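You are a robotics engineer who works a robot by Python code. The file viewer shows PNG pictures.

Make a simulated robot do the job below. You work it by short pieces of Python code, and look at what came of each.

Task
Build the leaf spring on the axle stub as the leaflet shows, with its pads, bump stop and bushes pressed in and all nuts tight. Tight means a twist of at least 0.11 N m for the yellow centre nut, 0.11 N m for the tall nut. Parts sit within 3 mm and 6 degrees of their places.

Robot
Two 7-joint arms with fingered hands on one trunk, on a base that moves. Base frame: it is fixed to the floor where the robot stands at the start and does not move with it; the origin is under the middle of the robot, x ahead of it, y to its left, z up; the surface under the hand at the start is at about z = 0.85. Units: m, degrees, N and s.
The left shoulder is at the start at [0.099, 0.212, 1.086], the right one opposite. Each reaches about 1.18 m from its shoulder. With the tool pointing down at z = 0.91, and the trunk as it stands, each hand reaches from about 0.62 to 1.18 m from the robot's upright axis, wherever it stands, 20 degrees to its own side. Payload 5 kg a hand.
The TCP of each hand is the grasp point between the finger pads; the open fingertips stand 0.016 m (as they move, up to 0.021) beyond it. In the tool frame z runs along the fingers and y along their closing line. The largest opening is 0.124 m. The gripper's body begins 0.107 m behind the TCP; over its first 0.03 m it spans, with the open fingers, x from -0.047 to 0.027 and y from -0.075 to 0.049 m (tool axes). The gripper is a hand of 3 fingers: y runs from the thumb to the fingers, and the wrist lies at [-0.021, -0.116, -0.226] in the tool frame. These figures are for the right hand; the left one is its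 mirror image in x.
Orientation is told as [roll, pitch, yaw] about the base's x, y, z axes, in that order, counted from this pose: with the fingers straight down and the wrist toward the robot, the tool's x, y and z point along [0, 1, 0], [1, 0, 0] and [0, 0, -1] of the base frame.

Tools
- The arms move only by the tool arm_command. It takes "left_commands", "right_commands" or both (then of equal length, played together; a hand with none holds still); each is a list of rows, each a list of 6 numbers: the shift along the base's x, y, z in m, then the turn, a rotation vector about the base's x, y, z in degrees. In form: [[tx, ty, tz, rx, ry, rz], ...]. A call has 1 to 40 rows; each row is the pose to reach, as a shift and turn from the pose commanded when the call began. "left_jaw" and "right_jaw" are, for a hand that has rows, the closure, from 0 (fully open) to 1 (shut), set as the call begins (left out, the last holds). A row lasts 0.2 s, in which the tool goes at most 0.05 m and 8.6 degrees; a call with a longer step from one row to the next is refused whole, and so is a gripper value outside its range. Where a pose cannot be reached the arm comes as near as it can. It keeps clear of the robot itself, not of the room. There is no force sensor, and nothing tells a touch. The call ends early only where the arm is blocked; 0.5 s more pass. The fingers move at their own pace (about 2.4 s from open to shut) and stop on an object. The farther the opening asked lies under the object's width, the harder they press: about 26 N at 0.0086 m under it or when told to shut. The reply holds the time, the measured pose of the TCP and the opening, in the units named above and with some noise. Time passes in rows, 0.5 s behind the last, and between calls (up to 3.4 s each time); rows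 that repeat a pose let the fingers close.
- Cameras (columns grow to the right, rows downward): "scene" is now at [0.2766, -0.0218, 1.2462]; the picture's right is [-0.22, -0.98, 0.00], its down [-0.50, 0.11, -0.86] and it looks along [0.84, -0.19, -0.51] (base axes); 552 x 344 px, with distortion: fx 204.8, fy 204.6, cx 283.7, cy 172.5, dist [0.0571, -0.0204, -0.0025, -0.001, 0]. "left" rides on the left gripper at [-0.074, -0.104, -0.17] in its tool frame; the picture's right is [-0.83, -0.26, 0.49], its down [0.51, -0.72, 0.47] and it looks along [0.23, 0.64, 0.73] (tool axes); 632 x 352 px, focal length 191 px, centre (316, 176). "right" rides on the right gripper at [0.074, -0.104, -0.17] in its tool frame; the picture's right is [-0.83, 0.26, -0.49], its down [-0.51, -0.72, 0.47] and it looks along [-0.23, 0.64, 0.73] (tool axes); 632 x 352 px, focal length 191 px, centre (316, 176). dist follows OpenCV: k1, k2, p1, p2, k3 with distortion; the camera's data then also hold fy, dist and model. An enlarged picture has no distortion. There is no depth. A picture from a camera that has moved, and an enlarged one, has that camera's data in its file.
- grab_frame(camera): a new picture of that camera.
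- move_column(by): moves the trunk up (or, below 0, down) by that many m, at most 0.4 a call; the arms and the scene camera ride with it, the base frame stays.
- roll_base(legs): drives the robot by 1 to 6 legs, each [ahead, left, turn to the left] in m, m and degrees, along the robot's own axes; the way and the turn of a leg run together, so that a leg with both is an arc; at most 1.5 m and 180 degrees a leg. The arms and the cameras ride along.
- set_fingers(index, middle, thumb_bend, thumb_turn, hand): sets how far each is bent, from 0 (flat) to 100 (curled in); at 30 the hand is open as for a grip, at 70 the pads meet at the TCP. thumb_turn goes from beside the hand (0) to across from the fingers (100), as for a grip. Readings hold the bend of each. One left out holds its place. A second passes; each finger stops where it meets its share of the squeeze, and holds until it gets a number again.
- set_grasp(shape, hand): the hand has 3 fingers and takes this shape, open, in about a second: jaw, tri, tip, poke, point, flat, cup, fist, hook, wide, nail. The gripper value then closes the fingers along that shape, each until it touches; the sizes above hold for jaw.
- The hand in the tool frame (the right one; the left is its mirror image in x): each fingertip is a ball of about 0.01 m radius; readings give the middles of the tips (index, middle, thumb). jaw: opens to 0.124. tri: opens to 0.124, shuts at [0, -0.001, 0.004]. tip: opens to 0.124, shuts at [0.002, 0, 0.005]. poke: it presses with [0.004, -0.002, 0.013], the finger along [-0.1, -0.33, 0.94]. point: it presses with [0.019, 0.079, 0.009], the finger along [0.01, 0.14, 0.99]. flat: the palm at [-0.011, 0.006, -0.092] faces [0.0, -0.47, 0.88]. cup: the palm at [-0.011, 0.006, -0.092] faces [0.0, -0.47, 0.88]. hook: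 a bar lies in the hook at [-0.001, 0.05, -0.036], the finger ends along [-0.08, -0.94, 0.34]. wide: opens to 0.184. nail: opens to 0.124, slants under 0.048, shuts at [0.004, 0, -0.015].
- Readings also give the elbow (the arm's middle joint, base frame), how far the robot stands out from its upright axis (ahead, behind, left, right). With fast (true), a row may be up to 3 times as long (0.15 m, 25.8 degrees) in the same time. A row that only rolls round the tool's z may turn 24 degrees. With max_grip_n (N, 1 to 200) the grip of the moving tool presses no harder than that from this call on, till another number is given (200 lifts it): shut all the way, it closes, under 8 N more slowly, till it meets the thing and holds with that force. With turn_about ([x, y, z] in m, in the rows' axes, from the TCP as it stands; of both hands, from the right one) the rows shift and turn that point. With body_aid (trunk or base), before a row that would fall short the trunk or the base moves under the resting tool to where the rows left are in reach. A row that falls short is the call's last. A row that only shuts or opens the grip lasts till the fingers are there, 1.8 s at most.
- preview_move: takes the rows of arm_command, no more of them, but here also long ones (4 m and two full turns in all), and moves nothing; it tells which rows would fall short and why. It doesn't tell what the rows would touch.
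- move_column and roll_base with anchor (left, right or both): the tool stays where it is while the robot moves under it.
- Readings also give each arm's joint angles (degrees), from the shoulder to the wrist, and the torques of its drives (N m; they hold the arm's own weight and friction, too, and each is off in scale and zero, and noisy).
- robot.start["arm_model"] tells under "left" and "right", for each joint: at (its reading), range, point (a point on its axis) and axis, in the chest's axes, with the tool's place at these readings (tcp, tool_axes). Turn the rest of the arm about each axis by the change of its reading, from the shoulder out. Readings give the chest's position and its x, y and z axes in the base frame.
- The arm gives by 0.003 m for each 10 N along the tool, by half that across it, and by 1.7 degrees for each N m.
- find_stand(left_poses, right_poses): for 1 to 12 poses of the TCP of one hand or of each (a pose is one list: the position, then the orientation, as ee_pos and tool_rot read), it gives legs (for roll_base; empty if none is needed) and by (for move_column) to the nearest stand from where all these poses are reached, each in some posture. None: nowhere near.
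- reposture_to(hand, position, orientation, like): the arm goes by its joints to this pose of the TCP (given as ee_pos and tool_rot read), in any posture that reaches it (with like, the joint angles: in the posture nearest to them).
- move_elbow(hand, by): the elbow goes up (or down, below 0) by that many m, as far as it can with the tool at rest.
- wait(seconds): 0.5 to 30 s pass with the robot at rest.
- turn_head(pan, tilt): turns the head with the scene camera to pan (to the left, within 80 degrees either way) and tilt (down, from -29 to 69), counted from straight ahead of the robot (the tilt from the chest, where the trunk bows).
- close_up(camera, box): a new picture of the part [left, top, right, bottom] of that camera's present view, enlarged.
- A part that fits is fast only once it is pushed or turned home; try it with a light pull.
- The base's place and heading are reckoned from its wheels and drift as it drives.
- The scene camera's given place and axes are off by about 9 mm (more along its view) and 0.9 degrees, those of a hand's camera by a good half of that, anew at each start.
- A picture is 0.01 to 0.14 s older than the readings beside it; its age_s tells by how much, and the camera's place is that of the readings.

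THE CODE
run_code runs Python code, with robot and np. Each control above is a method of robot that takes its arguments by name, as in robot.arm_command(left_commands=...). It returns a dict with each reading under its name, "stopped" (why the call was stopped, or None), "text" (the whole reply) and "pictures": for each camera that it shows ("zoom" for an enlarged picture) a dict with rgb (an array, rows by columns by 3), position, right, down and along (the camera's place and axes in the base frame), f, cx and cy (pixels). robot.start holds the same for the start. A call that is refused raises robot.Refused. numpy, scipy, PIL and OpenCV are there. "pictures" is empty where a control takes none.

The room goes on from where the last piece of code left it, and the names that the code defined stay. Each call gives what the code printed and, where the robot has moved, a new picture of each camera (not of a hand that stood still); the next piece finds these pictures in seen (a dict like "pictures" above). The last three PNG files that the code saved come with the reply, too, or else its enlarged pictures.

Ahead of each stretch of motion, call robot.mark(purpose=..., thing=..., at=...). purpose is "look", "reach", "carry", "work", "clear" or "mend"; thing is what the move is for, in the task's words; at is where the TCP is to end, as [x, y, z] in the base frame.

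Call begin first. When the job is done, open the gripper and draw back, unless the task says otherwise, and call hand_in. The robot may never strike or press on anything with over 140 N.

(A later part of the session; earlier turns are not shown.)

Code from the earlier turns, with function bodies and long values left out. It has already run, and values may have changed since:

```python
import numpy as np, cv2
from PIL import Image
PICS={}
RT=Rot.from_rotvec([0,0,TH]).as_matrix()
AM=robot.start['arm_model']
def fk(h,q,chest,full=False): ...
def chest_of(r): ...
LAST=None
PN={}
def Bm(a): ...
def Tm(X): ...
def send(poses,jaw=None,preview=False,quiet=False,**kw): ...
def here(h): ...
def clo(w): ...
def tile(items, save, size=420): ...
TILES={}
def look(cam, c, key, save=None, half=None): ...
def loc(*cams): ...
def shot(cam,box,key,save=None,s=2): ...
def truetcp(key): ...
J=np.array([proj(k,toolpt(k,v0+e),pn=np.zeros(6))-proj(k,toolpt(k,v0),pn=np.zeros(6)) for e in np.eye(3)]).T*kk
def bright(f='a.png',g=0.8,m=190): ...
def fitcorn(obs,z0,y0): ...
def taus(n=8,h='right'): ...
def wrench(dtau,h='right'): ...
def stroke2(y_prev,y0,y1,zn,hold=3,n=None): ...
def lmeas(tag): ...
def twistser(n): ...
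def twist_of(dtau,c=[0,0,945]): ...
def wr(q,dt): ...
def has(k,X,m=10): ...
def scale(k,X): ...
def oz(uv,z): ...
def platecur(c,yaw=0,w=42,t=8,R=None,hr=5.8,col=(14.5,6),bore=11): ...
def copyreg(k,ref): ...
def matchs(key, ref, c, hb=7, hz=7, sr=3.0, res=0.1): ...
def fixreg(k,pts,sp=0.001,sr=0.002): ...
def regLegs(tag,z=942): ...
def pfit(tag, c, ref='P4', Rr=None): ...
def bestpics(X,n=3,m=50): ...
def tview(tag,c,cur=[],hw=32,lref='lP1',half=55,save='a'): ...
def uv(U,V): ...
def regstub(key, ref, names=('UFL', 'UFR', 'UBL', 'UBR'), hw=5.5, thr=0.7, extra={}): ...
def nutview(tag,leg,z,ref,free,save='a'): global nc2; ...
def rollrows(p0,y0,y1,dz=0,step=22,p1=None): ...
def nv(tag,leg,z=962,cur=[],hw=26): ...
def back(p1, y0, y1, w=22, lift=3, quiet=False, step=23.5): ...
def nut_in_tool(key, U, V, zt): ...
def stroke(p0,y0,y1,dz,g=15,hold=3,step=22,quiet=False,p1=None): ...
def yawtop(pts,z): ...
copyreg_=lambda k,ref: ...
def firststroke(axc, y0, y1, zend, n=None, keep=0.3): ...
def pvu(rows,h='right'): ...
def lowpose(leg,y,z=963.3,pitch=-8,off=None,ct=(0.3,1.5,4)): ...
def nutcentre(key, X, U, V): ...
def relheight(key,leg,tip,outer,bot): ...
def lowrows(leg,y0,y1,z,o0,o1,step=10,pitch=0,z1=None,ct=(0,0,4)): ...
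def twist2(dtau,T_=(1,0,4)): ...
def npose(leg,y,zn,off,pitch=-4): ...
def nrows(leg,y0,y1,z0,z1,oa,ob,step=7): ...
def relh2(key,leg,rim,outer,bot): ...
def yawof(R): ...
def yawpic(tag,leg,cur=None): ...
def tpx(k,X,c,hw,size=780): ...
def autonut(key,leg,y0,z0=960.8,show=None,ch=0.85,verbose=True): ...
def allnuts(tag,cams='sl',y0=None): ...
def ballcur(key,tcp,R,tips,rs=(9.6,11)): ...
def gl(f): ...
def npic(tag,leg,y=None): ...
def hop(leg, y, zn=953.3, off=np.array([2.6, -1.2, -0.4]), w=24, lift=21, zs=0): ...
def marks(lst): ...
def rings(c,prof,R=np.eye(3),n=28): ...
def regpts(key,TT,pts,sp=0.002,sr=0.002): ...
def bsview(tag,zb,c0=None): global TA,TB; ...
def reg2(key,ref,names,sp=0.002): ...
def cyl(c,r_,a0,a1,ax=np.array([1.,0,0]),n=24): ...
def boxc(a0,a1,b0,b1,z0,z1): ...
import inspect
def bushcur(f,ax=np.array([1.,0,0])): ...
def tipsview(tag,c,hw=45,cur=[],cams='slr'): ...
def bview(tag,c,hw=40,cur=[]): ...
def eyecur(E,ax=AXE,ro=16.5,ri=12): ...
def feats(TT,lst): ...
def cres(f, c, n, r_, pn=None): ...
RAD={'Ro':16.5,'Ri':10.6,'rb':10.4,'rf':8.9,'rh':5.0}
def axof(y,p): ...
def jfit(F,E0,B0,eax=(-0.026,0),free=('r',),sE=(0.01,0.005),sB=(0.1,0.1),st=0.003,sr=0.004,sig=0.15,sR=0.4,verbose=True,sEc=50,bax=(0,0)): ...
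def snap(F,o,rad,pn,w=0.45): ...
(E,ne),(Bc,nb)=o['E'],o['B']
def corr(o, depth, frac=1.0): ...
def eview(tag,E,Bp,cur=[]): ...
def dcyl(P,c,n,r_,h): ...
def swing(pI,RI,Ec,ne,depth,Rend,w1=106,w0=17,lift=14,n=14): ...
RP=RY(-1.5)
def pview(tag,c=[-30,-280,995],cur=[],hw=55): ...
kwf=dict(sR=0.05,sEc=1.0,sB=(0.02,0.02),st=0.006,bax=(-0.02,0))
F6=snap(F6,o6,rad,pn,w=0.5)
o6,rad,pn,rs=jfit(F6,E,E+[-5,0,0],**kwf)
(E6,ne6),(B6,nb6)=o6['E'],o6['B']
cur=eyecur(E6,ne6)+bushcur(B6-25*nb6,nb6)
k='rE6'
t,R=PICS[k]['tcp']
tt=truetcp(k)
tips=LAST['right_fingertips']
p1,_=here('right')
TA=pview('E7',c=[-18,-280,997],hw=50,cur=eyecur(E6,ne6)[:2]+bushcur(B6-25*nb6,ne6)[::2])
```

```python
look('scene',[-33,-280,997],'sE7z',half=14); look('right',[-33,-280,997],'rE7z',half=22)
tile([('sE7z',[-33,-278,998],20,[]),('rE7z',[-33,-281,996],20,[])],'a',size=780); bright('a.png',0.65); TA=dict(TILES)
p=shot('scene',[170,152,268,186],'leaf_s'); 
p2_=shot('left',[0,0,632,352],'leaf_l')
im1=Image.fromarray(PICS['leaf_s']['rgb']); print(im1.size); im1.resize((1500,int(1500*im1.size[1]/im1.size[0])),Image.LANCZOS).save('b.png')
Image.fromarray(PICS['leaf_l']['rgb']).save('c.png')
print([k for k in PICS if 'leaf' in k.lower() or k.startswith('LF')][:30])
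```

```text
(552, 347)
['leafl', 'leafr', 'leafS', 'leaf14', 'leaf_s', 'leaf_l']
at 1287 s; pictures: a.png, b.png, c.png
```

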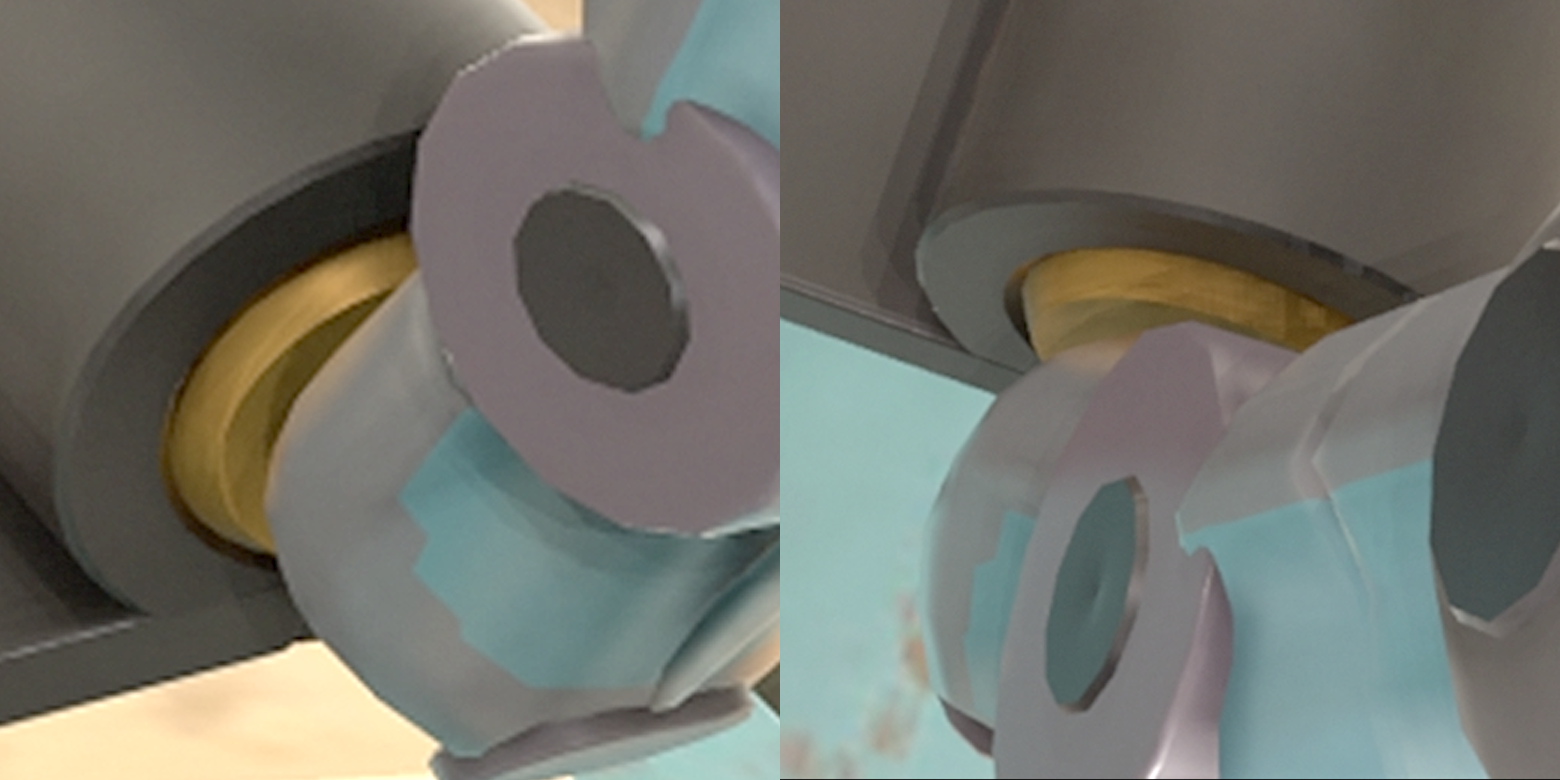

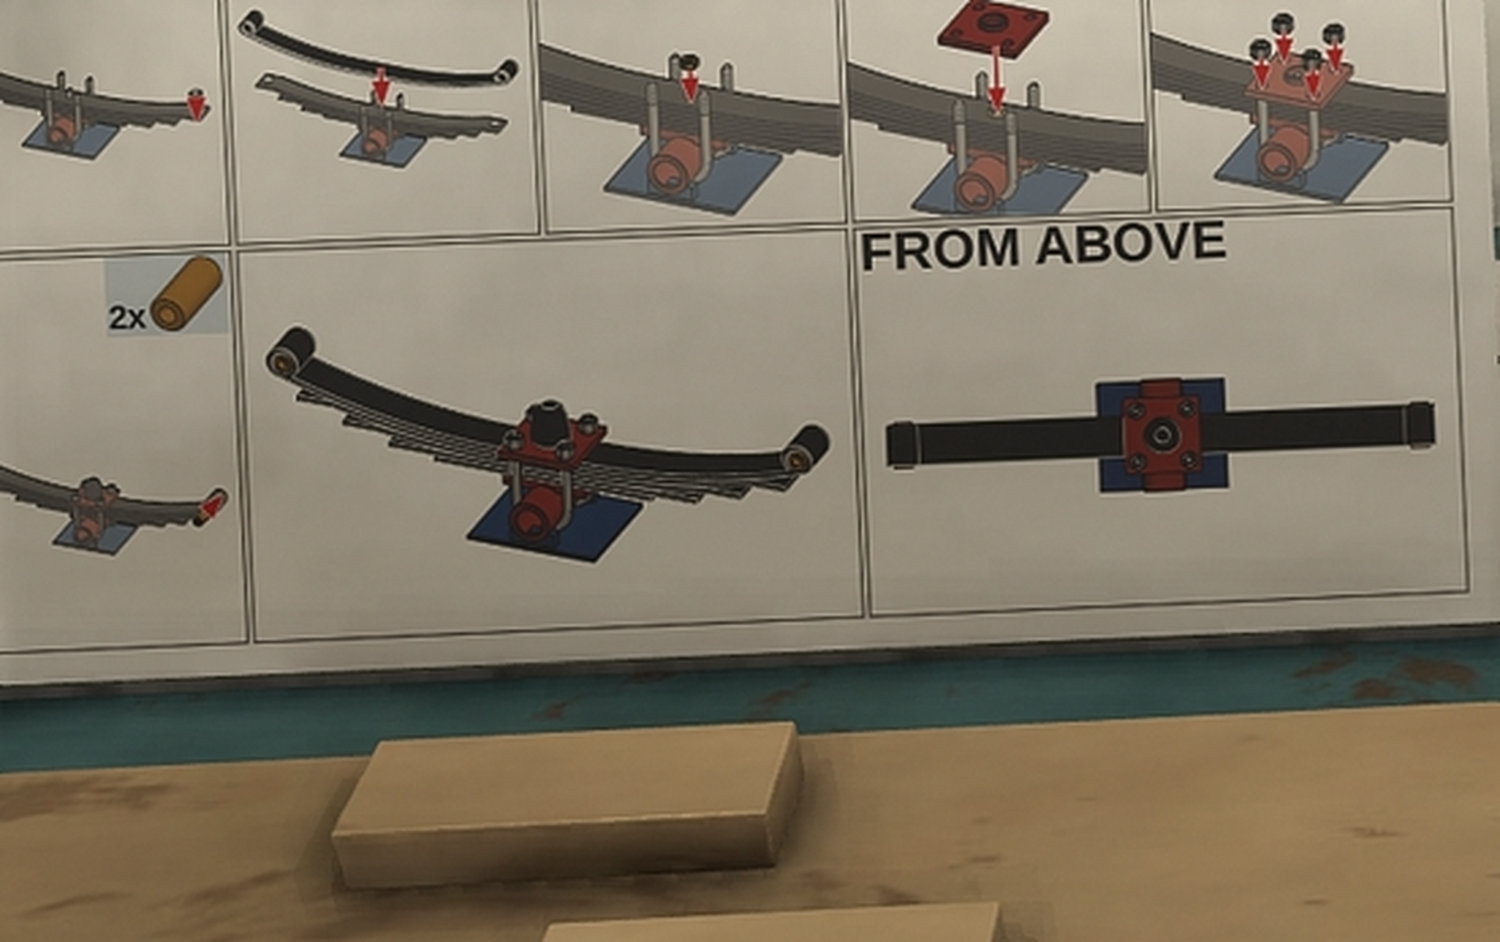

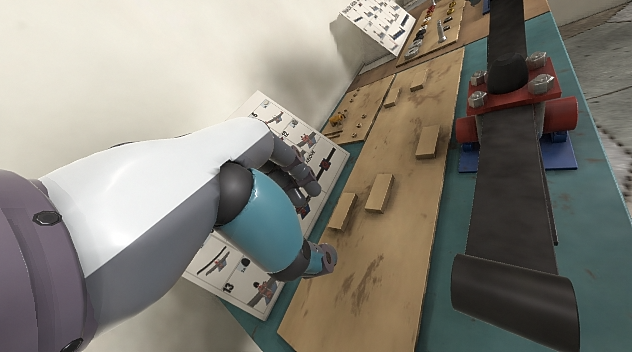

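```python
F7=feats(TA,[('E','c',-21.6,'Ro',[(55,470),(90,345),(180,240),(300,165),(400,128),(917,265),(945,215),(1050,190),(1200,205),(1350,260),(930,315)]),
 ('B','c',-25,'rf',[(222,450),(240,385),(300,330),(380,292),(1065,308),(1100,298),(1160,302),(1250,326)])])
look('scene',[-10,-280,997],'sE7y',half=24); look('right',[-10,-280,997],'rE7y',half=45)
tile([('sE7y',[-10,-280,997],36,[]),('rE7y',[-10,-280,997],36,[])],'b',size=780); bright('b.png',0.7); TB=dict(TILES)
kwf=dict(sR=0.02,sEc=0.5,sB=(0.002,0.002),sE=(0.002,0.002),st=0.006,bax=(-0.015,0),eax=(-0.015,0))
RAD['Ro']=16.55
o7,rad,pn,rs=jfit(F7,E6,E6,**kwf); F7=snap(F7,o7,rad,pn,w=0.3); o7,rad,pn,rs=jfit(F7,E6,E6,**kwf); print(rs.round(2))
for q in pn: PN[q]=pn[q]
E7,ne7=o7['E']
cur=[cyl(E7+[0,0,-0.2],9.2,-22-s_,0,ne7,n=60)[0] for s_ in (2,4)]+[cyl(E7,16.55,-21.6,0,ne7,n=60)[0]]
tile([('sE7z',[-33,-278,998],20,cur),('rE7z',[-33,-281,996],20,cur)],'a',size=780); bright('a.png',0.65)
p=shot('scene',[252,157,268,167],'lf_top'); Image.fromarray(p['rgb']).resize((1400,int(1400*p['rgb'].shape[0]/p['rgb'].shape[1])),Image.LANCZOS).save('c.png')
```

```text
eye [  -9.83 -279.72  997.42] [ 1.    -0.015 -0.001] bush [  -7.59 -280.15  995.92] [ 1.    -0.015  0.   ] {'Ro': np.float64(16.55), 'Ri': np.float64(10.7), 'rb': np.float64(10.4), 'rf': np.float64(9.2), 'rh': np.float64(4.85)}
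tip depth, off b, off z, yaw, pitch [49.24 -0.39 -1.48  0.01  0.04] +- [0.34 0.37 0.53 0.16 0.16] rms 0.119 max 0.24
cam [-0.   2.4 -2.5] [-0.02 -0.08  0.05]
eye [  -9.96 -279.69  997.24] [ 1.    -0.015 -0.001] bush [  -7.98 -279.97  996.18] [ 1.    -0.015  0.   ] {'Ro': np.float64(16.55), 'Ri': np.float64(10.7), 'rb': np.float64(10.4), 'rf': np.float64(9.2), 'rh': np.float64(4.85)}
tip depth, off b, off z, yaw, pitch [48.99 -0.25 -1.05  0.01  0.04] +- [0.34 0.37 0.53 0.16 0.16] rms 0.135 max 0.37
cam [-0.3  2.5 -2.3] [-0.01 -0.06  0.04]
[-0.05 -0.03  0.26 -0.03 -0.07 -0.17  0.01  0.05  0.06 -0.03  0.2  -0.15  0.37 -0.05 -0.07 -0.05  0.13  0.03 -0.08]
at 1287 s; pictures: b.png, a.png, c.png
```

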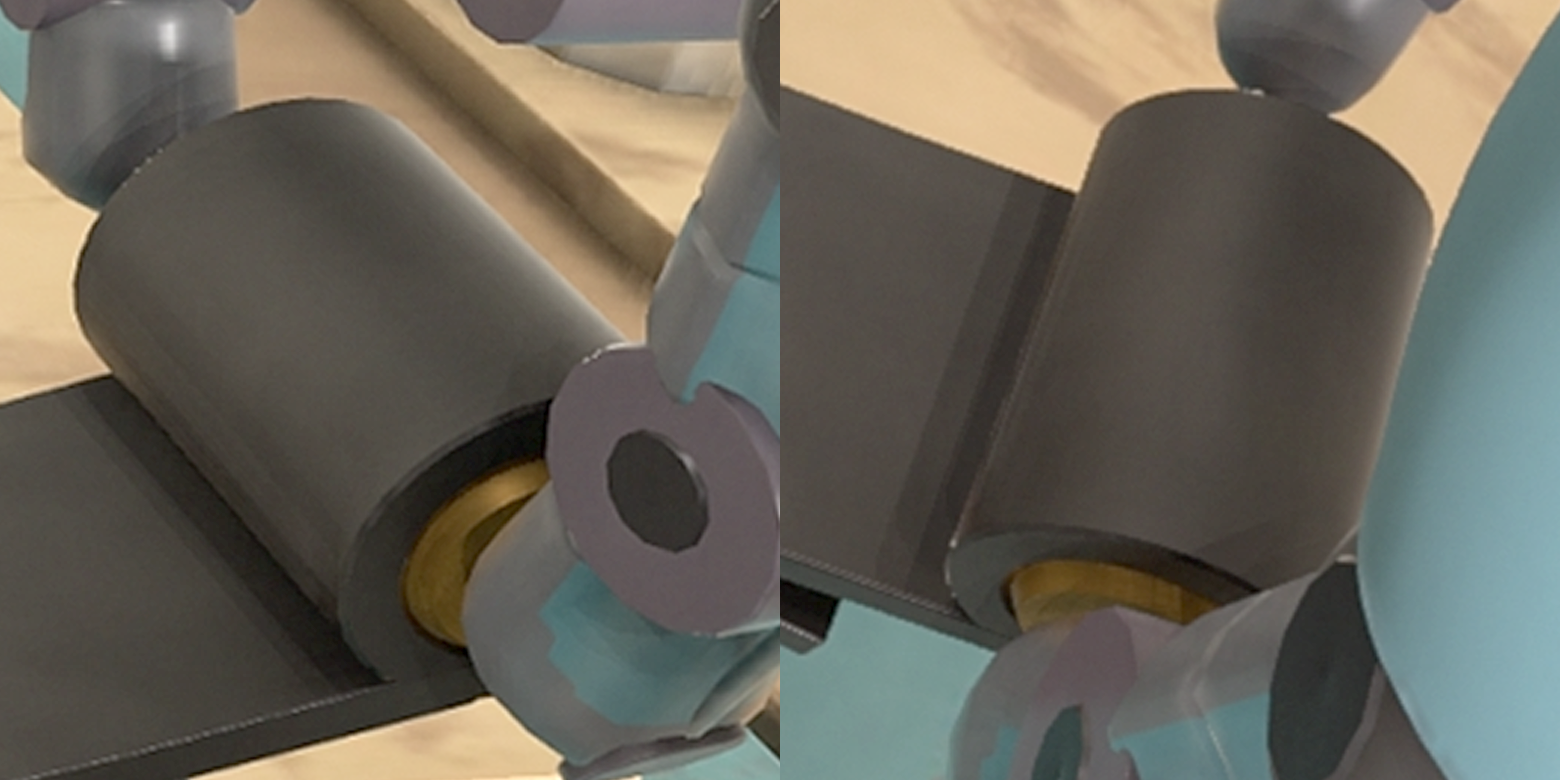

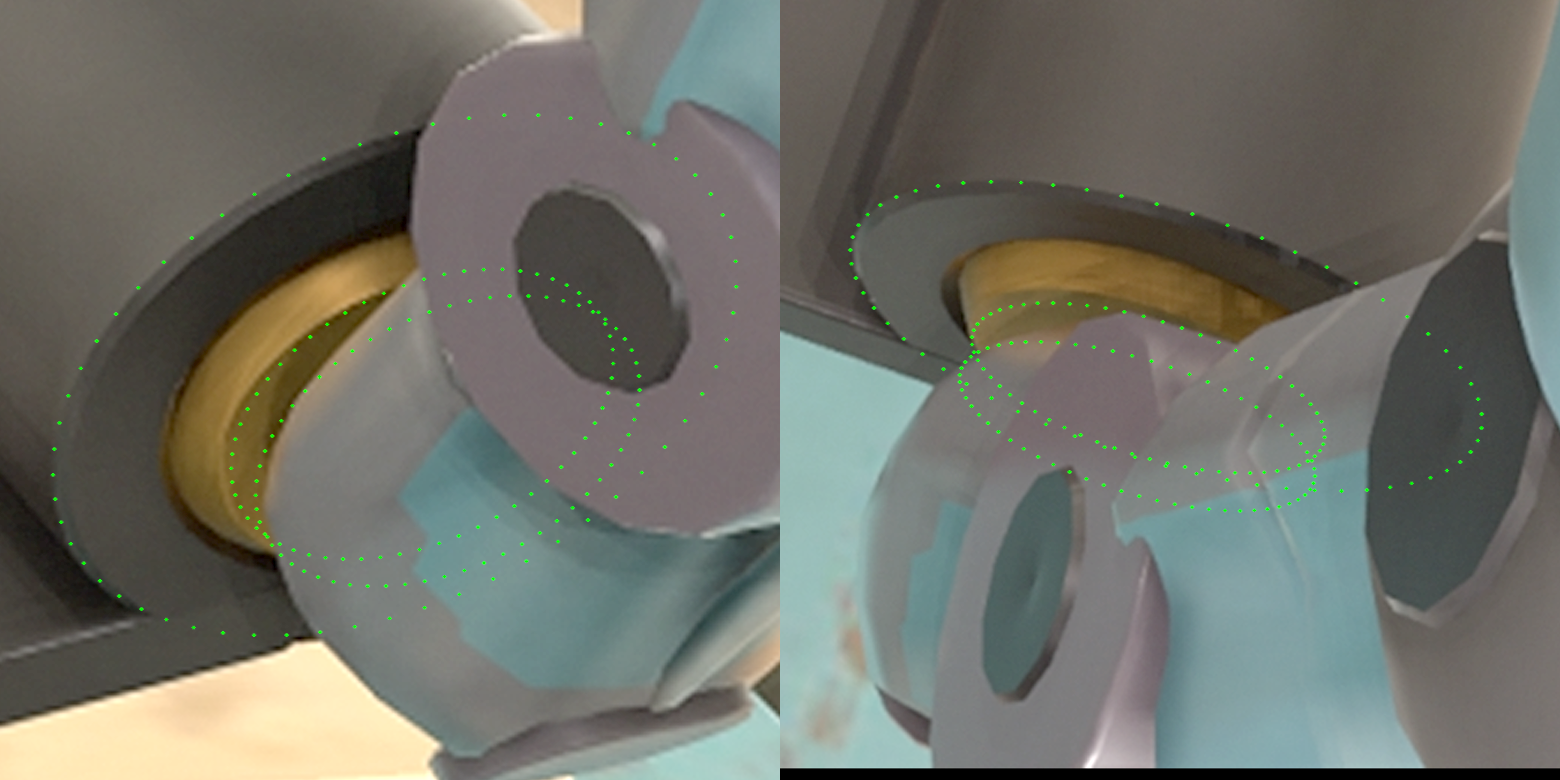

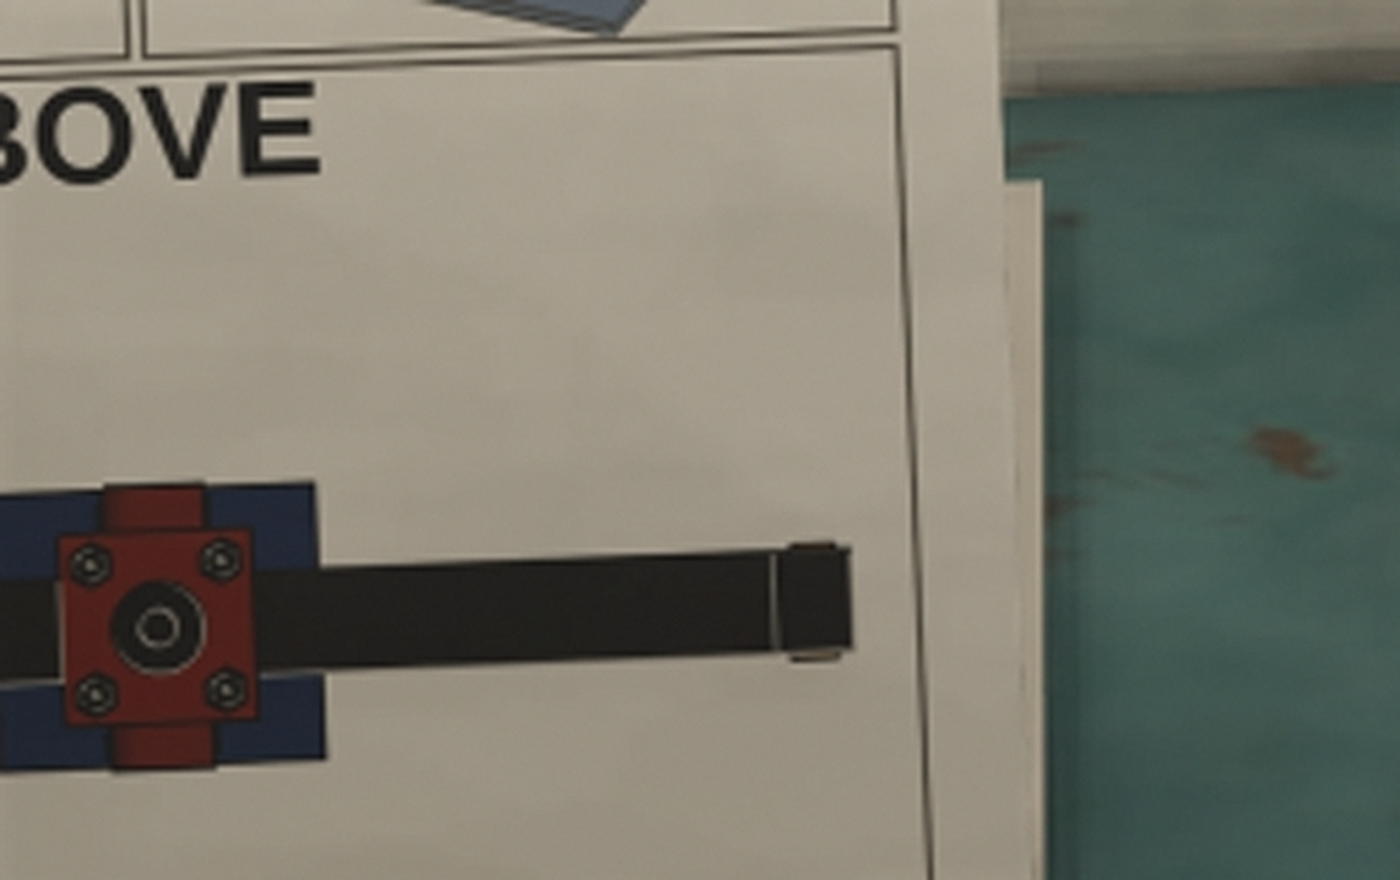

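```python
p1,_=here('right'); print(p1)
r=send({'right':[(Bm(p1+[x,0.15,0]),RP) for x in (-2,-4.5,-7)]})
def protr(tag,E,ne_,c=None,ss=(1,3,5)):
    loc('scene'); m=E-22*ne_
    look('scene',m,'s'+tag,half=14); look('right',m,'r'+tag,half=24)
    tile([('s'+tag,m+[0,2,1],20,[]),('r'+tag,m+[0,-1,-1],20,[])],'a',size=780); bright('a.png',0.65); return dict(TILES)
TA=protr('E8',E7,ne7)
```

```text
[  -4.3005 -284.2193  997.5562]
clock 1287.7 stopped None
right T [ -11.  -282.4  998.8] rpy [ 0.   0.  -1.7] w 0.0563 tip bend [51.0, 93.0, 51.0, 100.0] 
   tips [[-0.0003, 0.0377, 0.0057], [-0.0128, -0.0038, -0.057], [-0.0002, -0.0397, 0.0032]] 
   q [125.2, 72.9, -62.4, 139.7, 75.4, -92.3, 64.8] tau [21.14, 0.38, 12.68, -4.82, -0.93, 0.48, 0.05] elbow [-0.311 -0.677  1.085]
autoreg [('scene', 20)]
at 1288 s; pictures: scene, right, a.png
```

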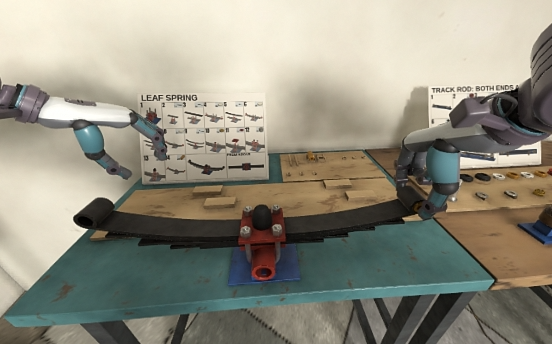

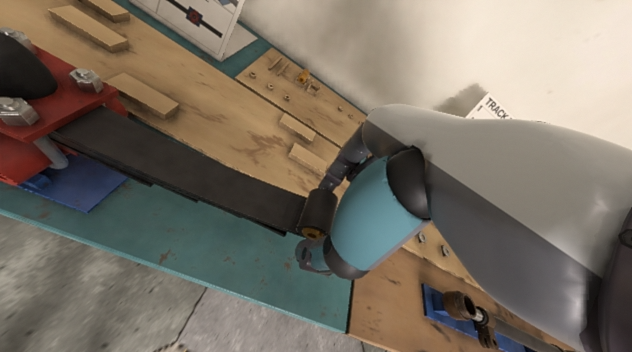

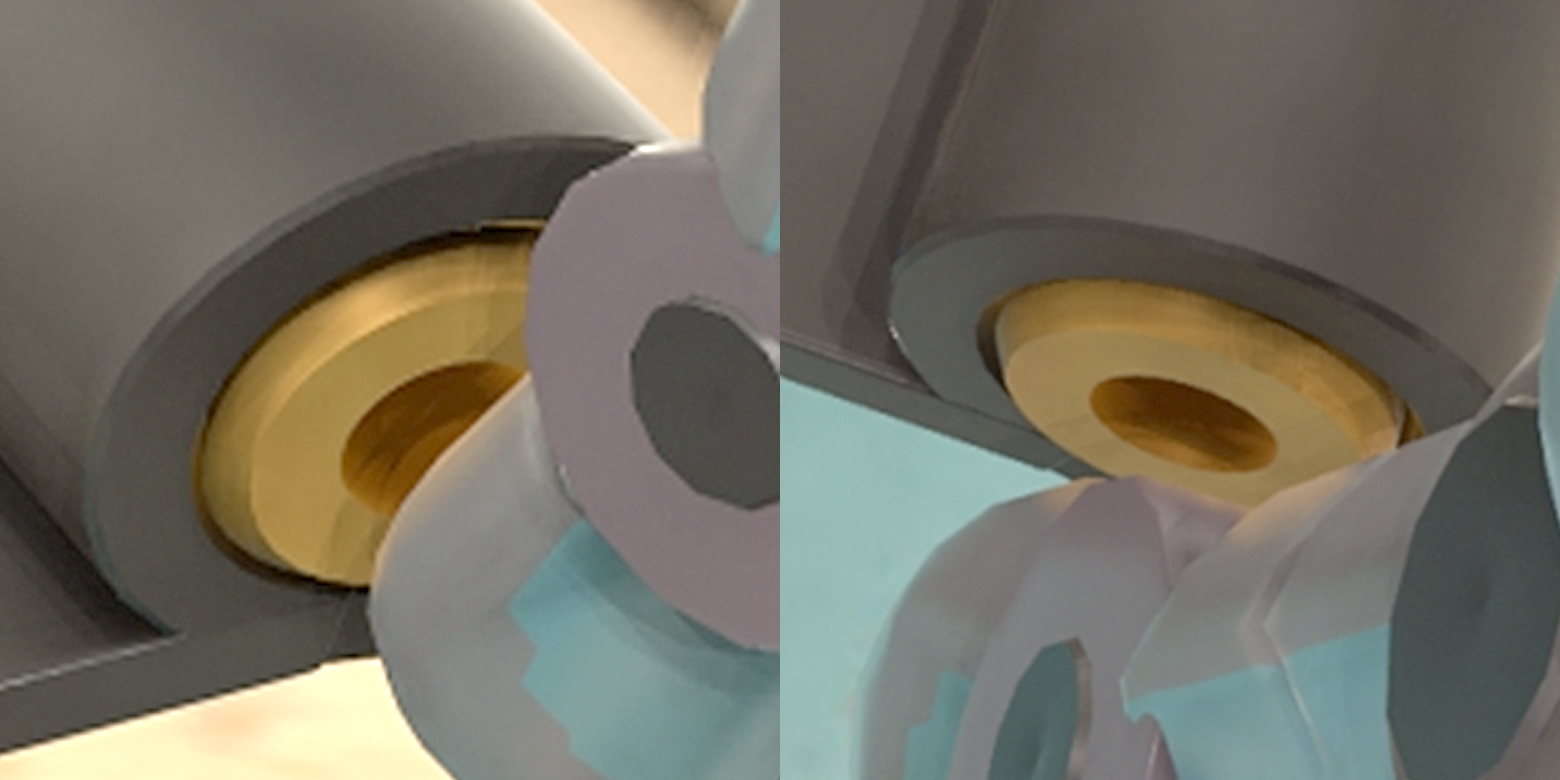

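```python
def fitpro(F,E,verbose=True):
    kwf=dict(sR=0.02,sEc=0.7,sB=(0.002,0.002),sE=(0.002,0.002),st=0.006,bax=(-0.015,0),eax=(-0.015,0))
    o,rad,pn,rs=jfit(F,E,E,verbose=False,**kwf); F=snap(F,o,rad,pn,w=0.3); o,rad,pn,rs=jfit(F,E,E,verbose=verbose,**kwf)
    for q in pn: PN[q]=pn[q]
    return o,rs
F8=feats(TA,[('E','c',-21.6,'Ro',[(85,520),(118,375),(205,268),(330,188),(480,140),(580,138),(110,590),(890,300),(915,245),(1030,215),(1200,232),(1350,290),(1450,355),(915,365)]),
 ('B','c',-25,'rf',[(250,480),(280,395),(350,332),(450,292),(290,568),(1006,380),(1035,340),(1100,327),(1200,342),(1290,385),(1060,460)]),
 ('B','c',-25,'rh',[(341,460),(370,403),(430,370),(490,362),(365,508),(1090,402),(1135,377),(1210,390),(1265,428),(1265,466),(1200,468),(1130,445)])])
o8,rs=fitpro(F8,E7); print(rs.round(2)); print(truetcp('rE8'))
```

```text
eye [ -10.34 -279.75  997.29] [ 1.    -0.015 -0.   ] bush [  -8.92 -279.37  996.87] [ 1.    -0.015 -0.001] {'Ro': np.float64(16.55), 'Ri': np.float64(10.7), 'rb': np.float64(10.4), 'rf': np.float64(9.21), 'rh': np.float64(4.84)}
tip depth, off b, off z, yaw, pitch [48.41  0.4  -0.45 -0.02 -0.05] +- [0.18 0.23 0.3  0.16 0.16] rms 0.158 max 0.57
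cam [-1.2  2.4  0.5] [-0.05 -0.13  0.12]
[ 0.02 -0.03  0.01  0.04  0.06  0.04  0.09 -0.22  0.03  0.01 -0.01 -0.03 -0.07  0.16 -0.16  0.2   0.27  0.18  0.15 -0.03 -0.    0.32  0.27 -0.03  0.57 -0.16
 -0.2  -0.19 -0.09 -0.02 -0.05  0.01 -0.02 -0.05  0.    0.04  0.01]
[ -10.5296 -280.1723  998.3543]
at 1288 s; pictures: none, as the robot has not moved
```

```python
p1,_=here('right')
r=send({'right':[(Bm(p1+[x,0.1,0.5]),RP) for x in (-2,-3.2,-4.3)]})
TA=protr('E9',E7,ne7)
```

```text
clock 1288.8 stopped None
right T [ -15.4 -283.7  999.6] rpy [ 0.   0.  -1.7] w 0.0569 tip bend [51.0, 93.0, 51.0, 100.0] 
   tips [[-0.0003, 0.0377, 0.0057], [-0.0128, -0.0038, -0.057], [-0.0002, -0.0397, 0.0032]] 
   q [125.4, 73.3, -62.0, 140.2, 75.9, -92.5, 64.9] tau [19.72, -0.07, 12.09, -4.45, -0.93, 0.54, 0.11] elbow [-0.313 -0.681  1.087]
autoreg [('scene', 23)]
at 1289 s; pictures: scene, right, a.png
```

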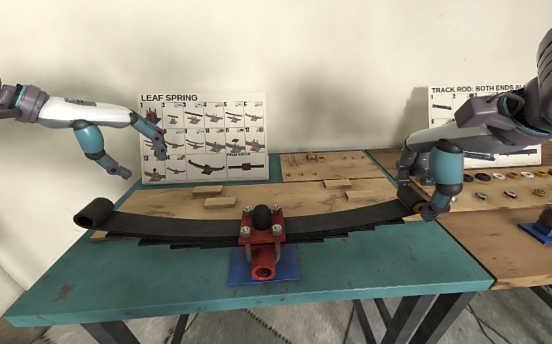

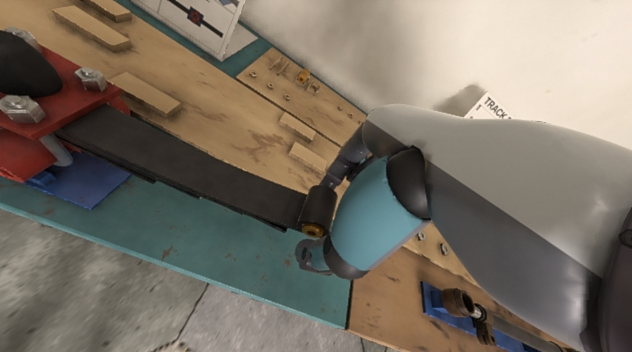

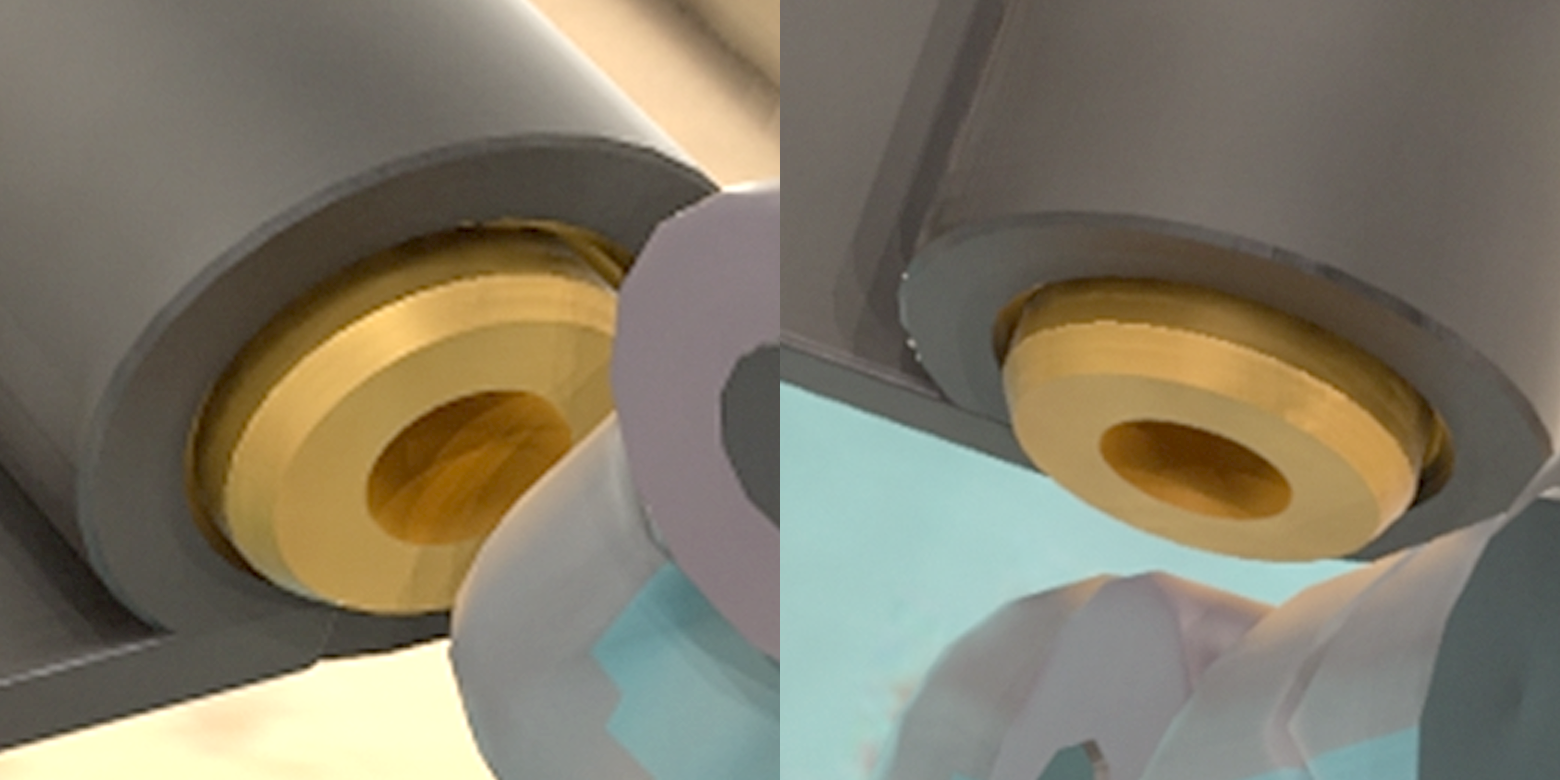

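```python
def toolview(key,Xt,hw=20,size=400):
    # view in the tool frame, centred on tool point Xt (mm)
    p=PICS[key]; t,R=p['tcp']; C=np.array(p['position']); Rc=np.column_stack([p['right'],p['down'],p['along']])
    Ct=R.T@(C-t)*1000; d=np.array(Xt)-Ct; D=np.linalg.norm(d); d/=D; e1=np.cross(d,[0,1,0]); e1/=np.linalg.norm(e1); e2=np.cross(d,e1)
    g=np.linspace(-hw,hw,size); V=d*D+g[None,:,None]*e1+g[:,None,None]*e2; x=V@R.T@Rc
    u=x[...,0]/x[...,2]*p['f']+p['cx']-.5; v=x[...,1]/x[...,2]*p['f']+p['cy']-.5
    return cv2.remap(p['rgb'],u.astype(np.float32),v.astype(np.float32),cv2.INTER_CUBIC), 2*hw/size, e2[1]
look('right',[-18,-280,997],'rE9w',half=60)
ims=[[toolview(k,X,hw=25)[0] for k in ('rE7','rE9w')] for X in ([0,38,-5],[0,-40,-5])]
print(toolview('rE7',[0,38,-5])[2],toolview('rE7',[0,-40,-5])[2])
rows_=[np.hstack([a,b,np.dstack([a[...,1],b[...,1],b[...,1]])]) for a,b in ims]
Image.fromarray(np.vstack(rows_)).save('a.png'); bright('a.png',0.7)
```

```text
-0.7878639663814666 -0.9435879423745761
at 1289 s; pictures: a.png
```

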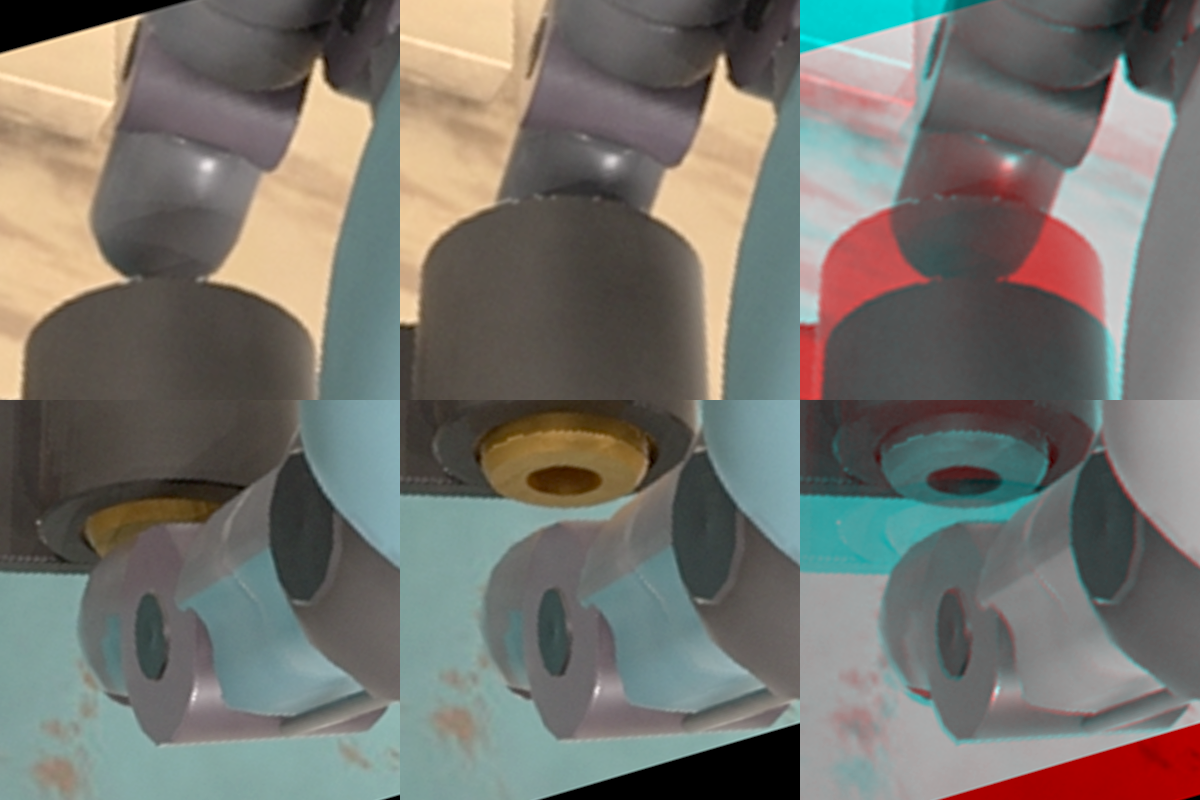

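```python
fs=[n for n,v in globals().items() if callable(v) and getattr(v,'__module__',None) in ('__main__',None) and not n.startswith('_')]
print(len(fs)); print(' '.join(fs))
print(type(AM), AM.keys() if isinstance(AM,dict) else '')
print(robot.start['arm_model']['right'])
print(LAST['chest position'],LAST['chest axes'])
```

```text
238
zoom least_squares shot add campose proj ray onz tri ba T B rpy2R R2rpy rodr fk chest_of ik ona onb uv row RY mkchest margin ikn yawrange ikbest upd brief nomR setframe gn Bm Tm dense timing mkposes send go here clo repost big tipsB ballsil circ overlay addtip show shift grip seg rect toolpt reg tT crop fitcirc flow align fakecam chan samp hullpts padmodel silfit tile tl padsil camnow look hp autoreg loc raw intool pickpad seepad padtool tm gray match reghand pad3 g tcp_for padcheck pinchlift carrypad leafpts fitrigid wa wf Rv leftrel hand_of leafR at_corner leafcurves rel_of fitrigid2 go2 selfmotion pv leafposes rollpath rollP tooltile rawtile an nudge peg see2 endview endrect bl gl truetcp disc padpx hubguess rectify hpf chest endview2 edgeline rel5 nv leaf5curves stackview tooltri campos hexpts hexcur fithex tru t3 ontool nutview fitnut Rfor eul bright cview regU nutnow arc fitax ontool2 RS spose hexfit_ax lview spath matchv regL opose orbit oview fitball nutyaw sview rayT res nview nmeas stroke strokes hexfit2 fitrim fitcorn taus wrench stroke2 lmeas twistser twist_of wr has scale platecur oz copyreg matchs fixreg regLegs pview pfit bestpics tview regstub rollrows back nut_in_tool yawtop copyreg_ firststroke pvu lowpose lowrows nutcentre relheight twist2 npose nrows relh2 yawof yawpic tpx autonut allnuts ballcur npic hop marks rings regpts bsview reg2 cyl boxc bushcur tipsview bview eyecur feats cres axof jfit snap corr eview dcyl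 swing protr fitpro toolview
<class 'dict'> dict_keys(['left', 'right'])
{'at': [41.01, 96.27, 26.7, 105.11, 93.67, -83.22, 17.99], 'range': [[-66.0, 170.0], [-23.0, 147.0], [-147.0, 147.0], [2.0, 144.0], [-164.0, 164.0], [-115.0, 115.0], [-172.0, 172.0]], 'point': [[0.02, -0.128, 0.0], [0.02, -0.2117, 0.0], [0.0097, -0.3544, 0.0118], [-0.0006, -0.6855, 0.0725], [0.0551, -0.6762, 0.207], [0.1712, -0.5842, 0.4682], [0.2239, -0.5842, 0.4523]], 'axis': [[0.0, -1.0, 0.0], [-0.7546, 0.0, -0.6561], [-0.0716, -0.994, 0.0824], [-0.9218, 0.0975, 0.3753], [0.3866, 0.3064, 0.8699], [0.0891, -0.9512, 0.2955], [0.9572, -0.0003, -0.2896]], 'slides': [False, False, False, False, False, False, False], 'tcp': [0.3978, -0.5629, 0.3545], 'tool_axes': [[0.0004, 1.0, 0.0001], [0.8073, -0.0004, 0.5901], [0.5901, -0.0001, -0.8073]], 'ax': array([[ 0.    , -1.    ,  0.    ],
       [-0.7546,  0.    , -0.6561],
       [-0.0716, -0.994 ,  0.0824],
       [-0.9218,  0.0975,  0.3753],
       [ 0.3866,  0.3064,  0.8699],
       [ 0.0891, -0.9512,  0.2955],
       [ 0.9572, -0.0003, -0.2896]]), 'pt': array([[ 0.02  , -0.128 ,  0.    ],
       [ 0.02  , -0.2117,  0.    ],
       [ 0.0097, -0.3544,  0.0118],
       [-0.0006, -0.6855,  0.0725],
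       [ 0.0551, -0.6762,  0.207 ],
       [ 0.1712, -0.5842,  0.4682],
       [ 0.2239, -0.5842,  0.4523]]), 'Rt': array([[ 0.0004,  0.8073,  0.5901],
       [ 1.    , -0.0004, -0.0001],
       [ 0.0001,  0.5901, -0.8073]])}
[0.2052, 0.1754, 1.0835] [[0.7337, -0.318, -0.6005], [0.3977, 0.9175, 0.0], [0.551, -0.2388, 0.7996]]
at 1289 s; pictures: none, as the robot has not moved
```

```python
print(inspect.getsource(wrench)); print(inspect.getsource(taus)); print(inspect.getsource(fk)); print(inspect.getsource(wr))
q=np.array(LAST['right_joint angles']); CA=np.array(LAST['chest axes']).T
f0=fk('right',q); J=[]
for i in range(7):
    q2=q.copy(); q2[i]+=0.01; f1=fk('right',q2); J.append((CA@(f1[0]-f0[0]))@RT/np.radians(0.01))
print(np.array(J).round(3))
print([k for k in PICS if 'BS' in k or 'bs' in k or k[1:2]=='S'][-60:])
```

```text
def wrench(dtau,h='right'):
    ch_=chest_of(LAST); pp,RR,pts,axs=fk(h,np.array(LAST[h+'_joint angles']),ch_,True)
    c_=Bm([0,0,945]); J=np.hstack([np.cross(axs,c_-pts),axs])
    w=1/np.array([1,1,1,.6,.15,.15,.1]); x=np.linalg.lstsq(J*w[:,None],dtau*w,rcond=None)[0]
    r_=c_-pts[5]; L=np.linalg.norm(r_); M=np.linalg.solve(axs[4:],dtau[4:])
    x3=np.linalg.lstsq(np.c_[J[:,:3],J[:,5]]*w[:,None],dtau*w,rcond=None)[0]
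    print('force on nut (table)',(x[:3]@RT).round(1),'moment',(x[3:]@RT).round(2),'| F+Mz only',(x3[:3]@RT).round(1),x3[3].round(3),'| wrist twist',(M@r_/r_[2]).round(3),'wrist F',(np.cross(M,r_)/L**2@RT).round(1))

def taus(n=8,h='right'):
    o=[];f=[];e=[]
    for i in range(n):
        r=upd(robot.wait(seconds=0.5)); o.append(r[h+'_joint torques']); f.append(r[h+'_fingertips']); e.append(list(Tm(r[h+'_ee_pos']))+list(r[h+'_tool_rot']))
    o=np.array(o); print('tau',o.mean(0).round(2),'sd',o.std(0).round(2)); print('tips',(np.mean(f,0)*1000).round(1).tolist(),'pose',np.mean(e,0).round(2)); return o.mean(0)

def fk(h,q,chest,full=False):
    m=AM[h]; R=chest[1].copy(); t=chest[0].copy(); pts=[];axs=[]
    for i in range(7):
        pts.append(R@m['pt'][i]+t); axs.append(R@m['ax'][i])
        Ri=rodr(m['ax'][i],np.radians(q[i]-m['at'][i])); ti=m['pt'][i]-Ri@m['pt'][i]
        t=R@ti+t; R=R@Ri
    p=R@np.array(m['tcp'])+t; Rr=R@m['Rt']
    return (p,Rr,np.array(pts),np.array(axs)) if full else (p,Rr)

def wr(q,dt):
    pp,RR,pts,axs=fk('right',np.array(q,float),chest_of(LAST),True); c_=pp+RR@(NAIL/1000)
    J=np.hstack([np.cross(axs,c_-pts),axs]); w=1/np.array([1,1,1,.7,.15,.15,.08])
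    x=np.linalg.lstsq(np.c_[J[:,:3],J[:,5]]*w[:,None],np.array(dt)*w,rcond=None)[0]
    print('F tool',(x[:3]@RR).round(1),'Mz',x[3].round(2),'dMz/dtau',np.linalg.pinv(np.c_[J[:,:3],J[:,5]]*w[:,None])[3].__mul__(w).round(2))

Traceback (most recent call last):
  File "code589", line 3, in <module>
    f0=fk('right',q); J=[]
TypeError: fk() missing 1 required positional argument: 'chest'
at 1289 s; pictures: none, as the robot has not moved
```

```python
q=np.array(LAST['right_joint angles'])
pp,RR,pts,axs=fk('right',q,chest_of(LAST),True); Jv=np.cross(axs,pp-pts)@RT; print(Jv.round(3))
print(list(PICS)[-110:])
```

```text
[[ 0.072 -0.001  0.46 ]
 [-0.053 -0.462  0.001]
 [ 0.068  0.016  0.427]
 [-0.345  0.229 -0.132]
 [-0.207  0.11  -0.099]
 [ 0.091  0.224  0.065]
 [ 0.018  0.043  0.013]]
['auto_scene_1226.8', 'rK5', 'lK5', 'sK5', 'auto_scene_1231.5', 'leafS', 'wright1237.8', 'rL1', 'sL1', 'lL1', 'wright1241.4', 'rL2', 'sL2', 'lL2', 'wright1242.7', 'rL3', 'sL3', 'lL3', 'rL4w', 'sL4', 'lL4', 'auto_scene_1246.7', 'sL5', 'lL5', 'auto_scene_1247.9', 'rL5w', 'sL6', 'lL6', 'auto_scene_1248.8', 'rL6', 'sL7', 'lL7', 'auto_scene_1250.1', 'rL7', 'sL8', 'lL8', 'auto_scene_1251.2', 'rL8', 'sL9', 'lL9', 'auto_scene_1253.0', 'rL9', 'sL10', 'lL10', 'auto_scene_1254.1', 'rL10', 'sL11', 'lL11', 'auto_scene_1254.7', 'rL11', 'leaf14', 'auto_scene_1261.8', 'wright1261.8', 'rB0', 'sB0', 'lB0', 'auto_scene_1263.0', 'rB1', 'sB1', 'lB1', 'rB2', 'sB2', 'lB2', 'rB3', 'sB3', 'lB3', 'sER', 'sEL', 'lER', 'auto_scene_1271.2', 'sE1a', 'sE1b', 'rE1b', 'rE1a', 'auto_scene_1272.7', 'sE2a', 'sE2b', 'rE2b', 'rE2a', 'auto_scene_1274.6', 'sE3a', 'sE3b', 'rE3b', 'rE3a', 'auto_scene_1280.1', 'sE4', 'rE4', 'auto_scene_1282.2', 'sE5', 'rE5', 'auto_scene_1284.3', 'sE6', 'rE6', 'auto_scene_1286.6', 'sE7', 'rE7',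 'sE7z', 'rE7z', 'leaf_s', 'leaf_l', 'sE7y', 'rE7y', 'lf_top', 'auto_scene_1287.7', 'sE8', 'rE8', 'auto_scene_1288.8', 'sE9', 'rE9', 'rE9w']
at 1289 s; pictures: none, as the robot has not moved
```

```python
cur=[circ_ for circ_ in []]
tile([(k,[0,0,965],30,[]) for k in ('sL6','sL7','sL8')],'a',size=500); bright('a.png',0.6)
tile([(k,[0,0,965],30,[]) for k in ('sL9','sL10','sL11')],'b',size=500); bright('b.png',0.6)
for k in ('rL6','rL7','rL8','rL9','rL10','rL11'): print(k,Tm(PICS[k]['tcp'][0]).round(1))
p=PICS['leaf14']; Image.fromarray(p['rgb']).resize((1400,int(1400*p['rgb'].shape[0]/p['rgb'].shape[1])),Image.LANCZOS).save('c.png')
```

```text
rL6 [ -2.9   0.3 983.5]
rL7 [ -0.9  -0.2 980. ]
rL8 [ -1.8  -0.9 977.6]
rL9 [ -2.5  -0.8 974.1]
rL10 [ -3.    0.9 975.1]
rL11 [ -2.9   1.  975.3]
at 1289 s; pictures: a.png, b.png, c.png
```

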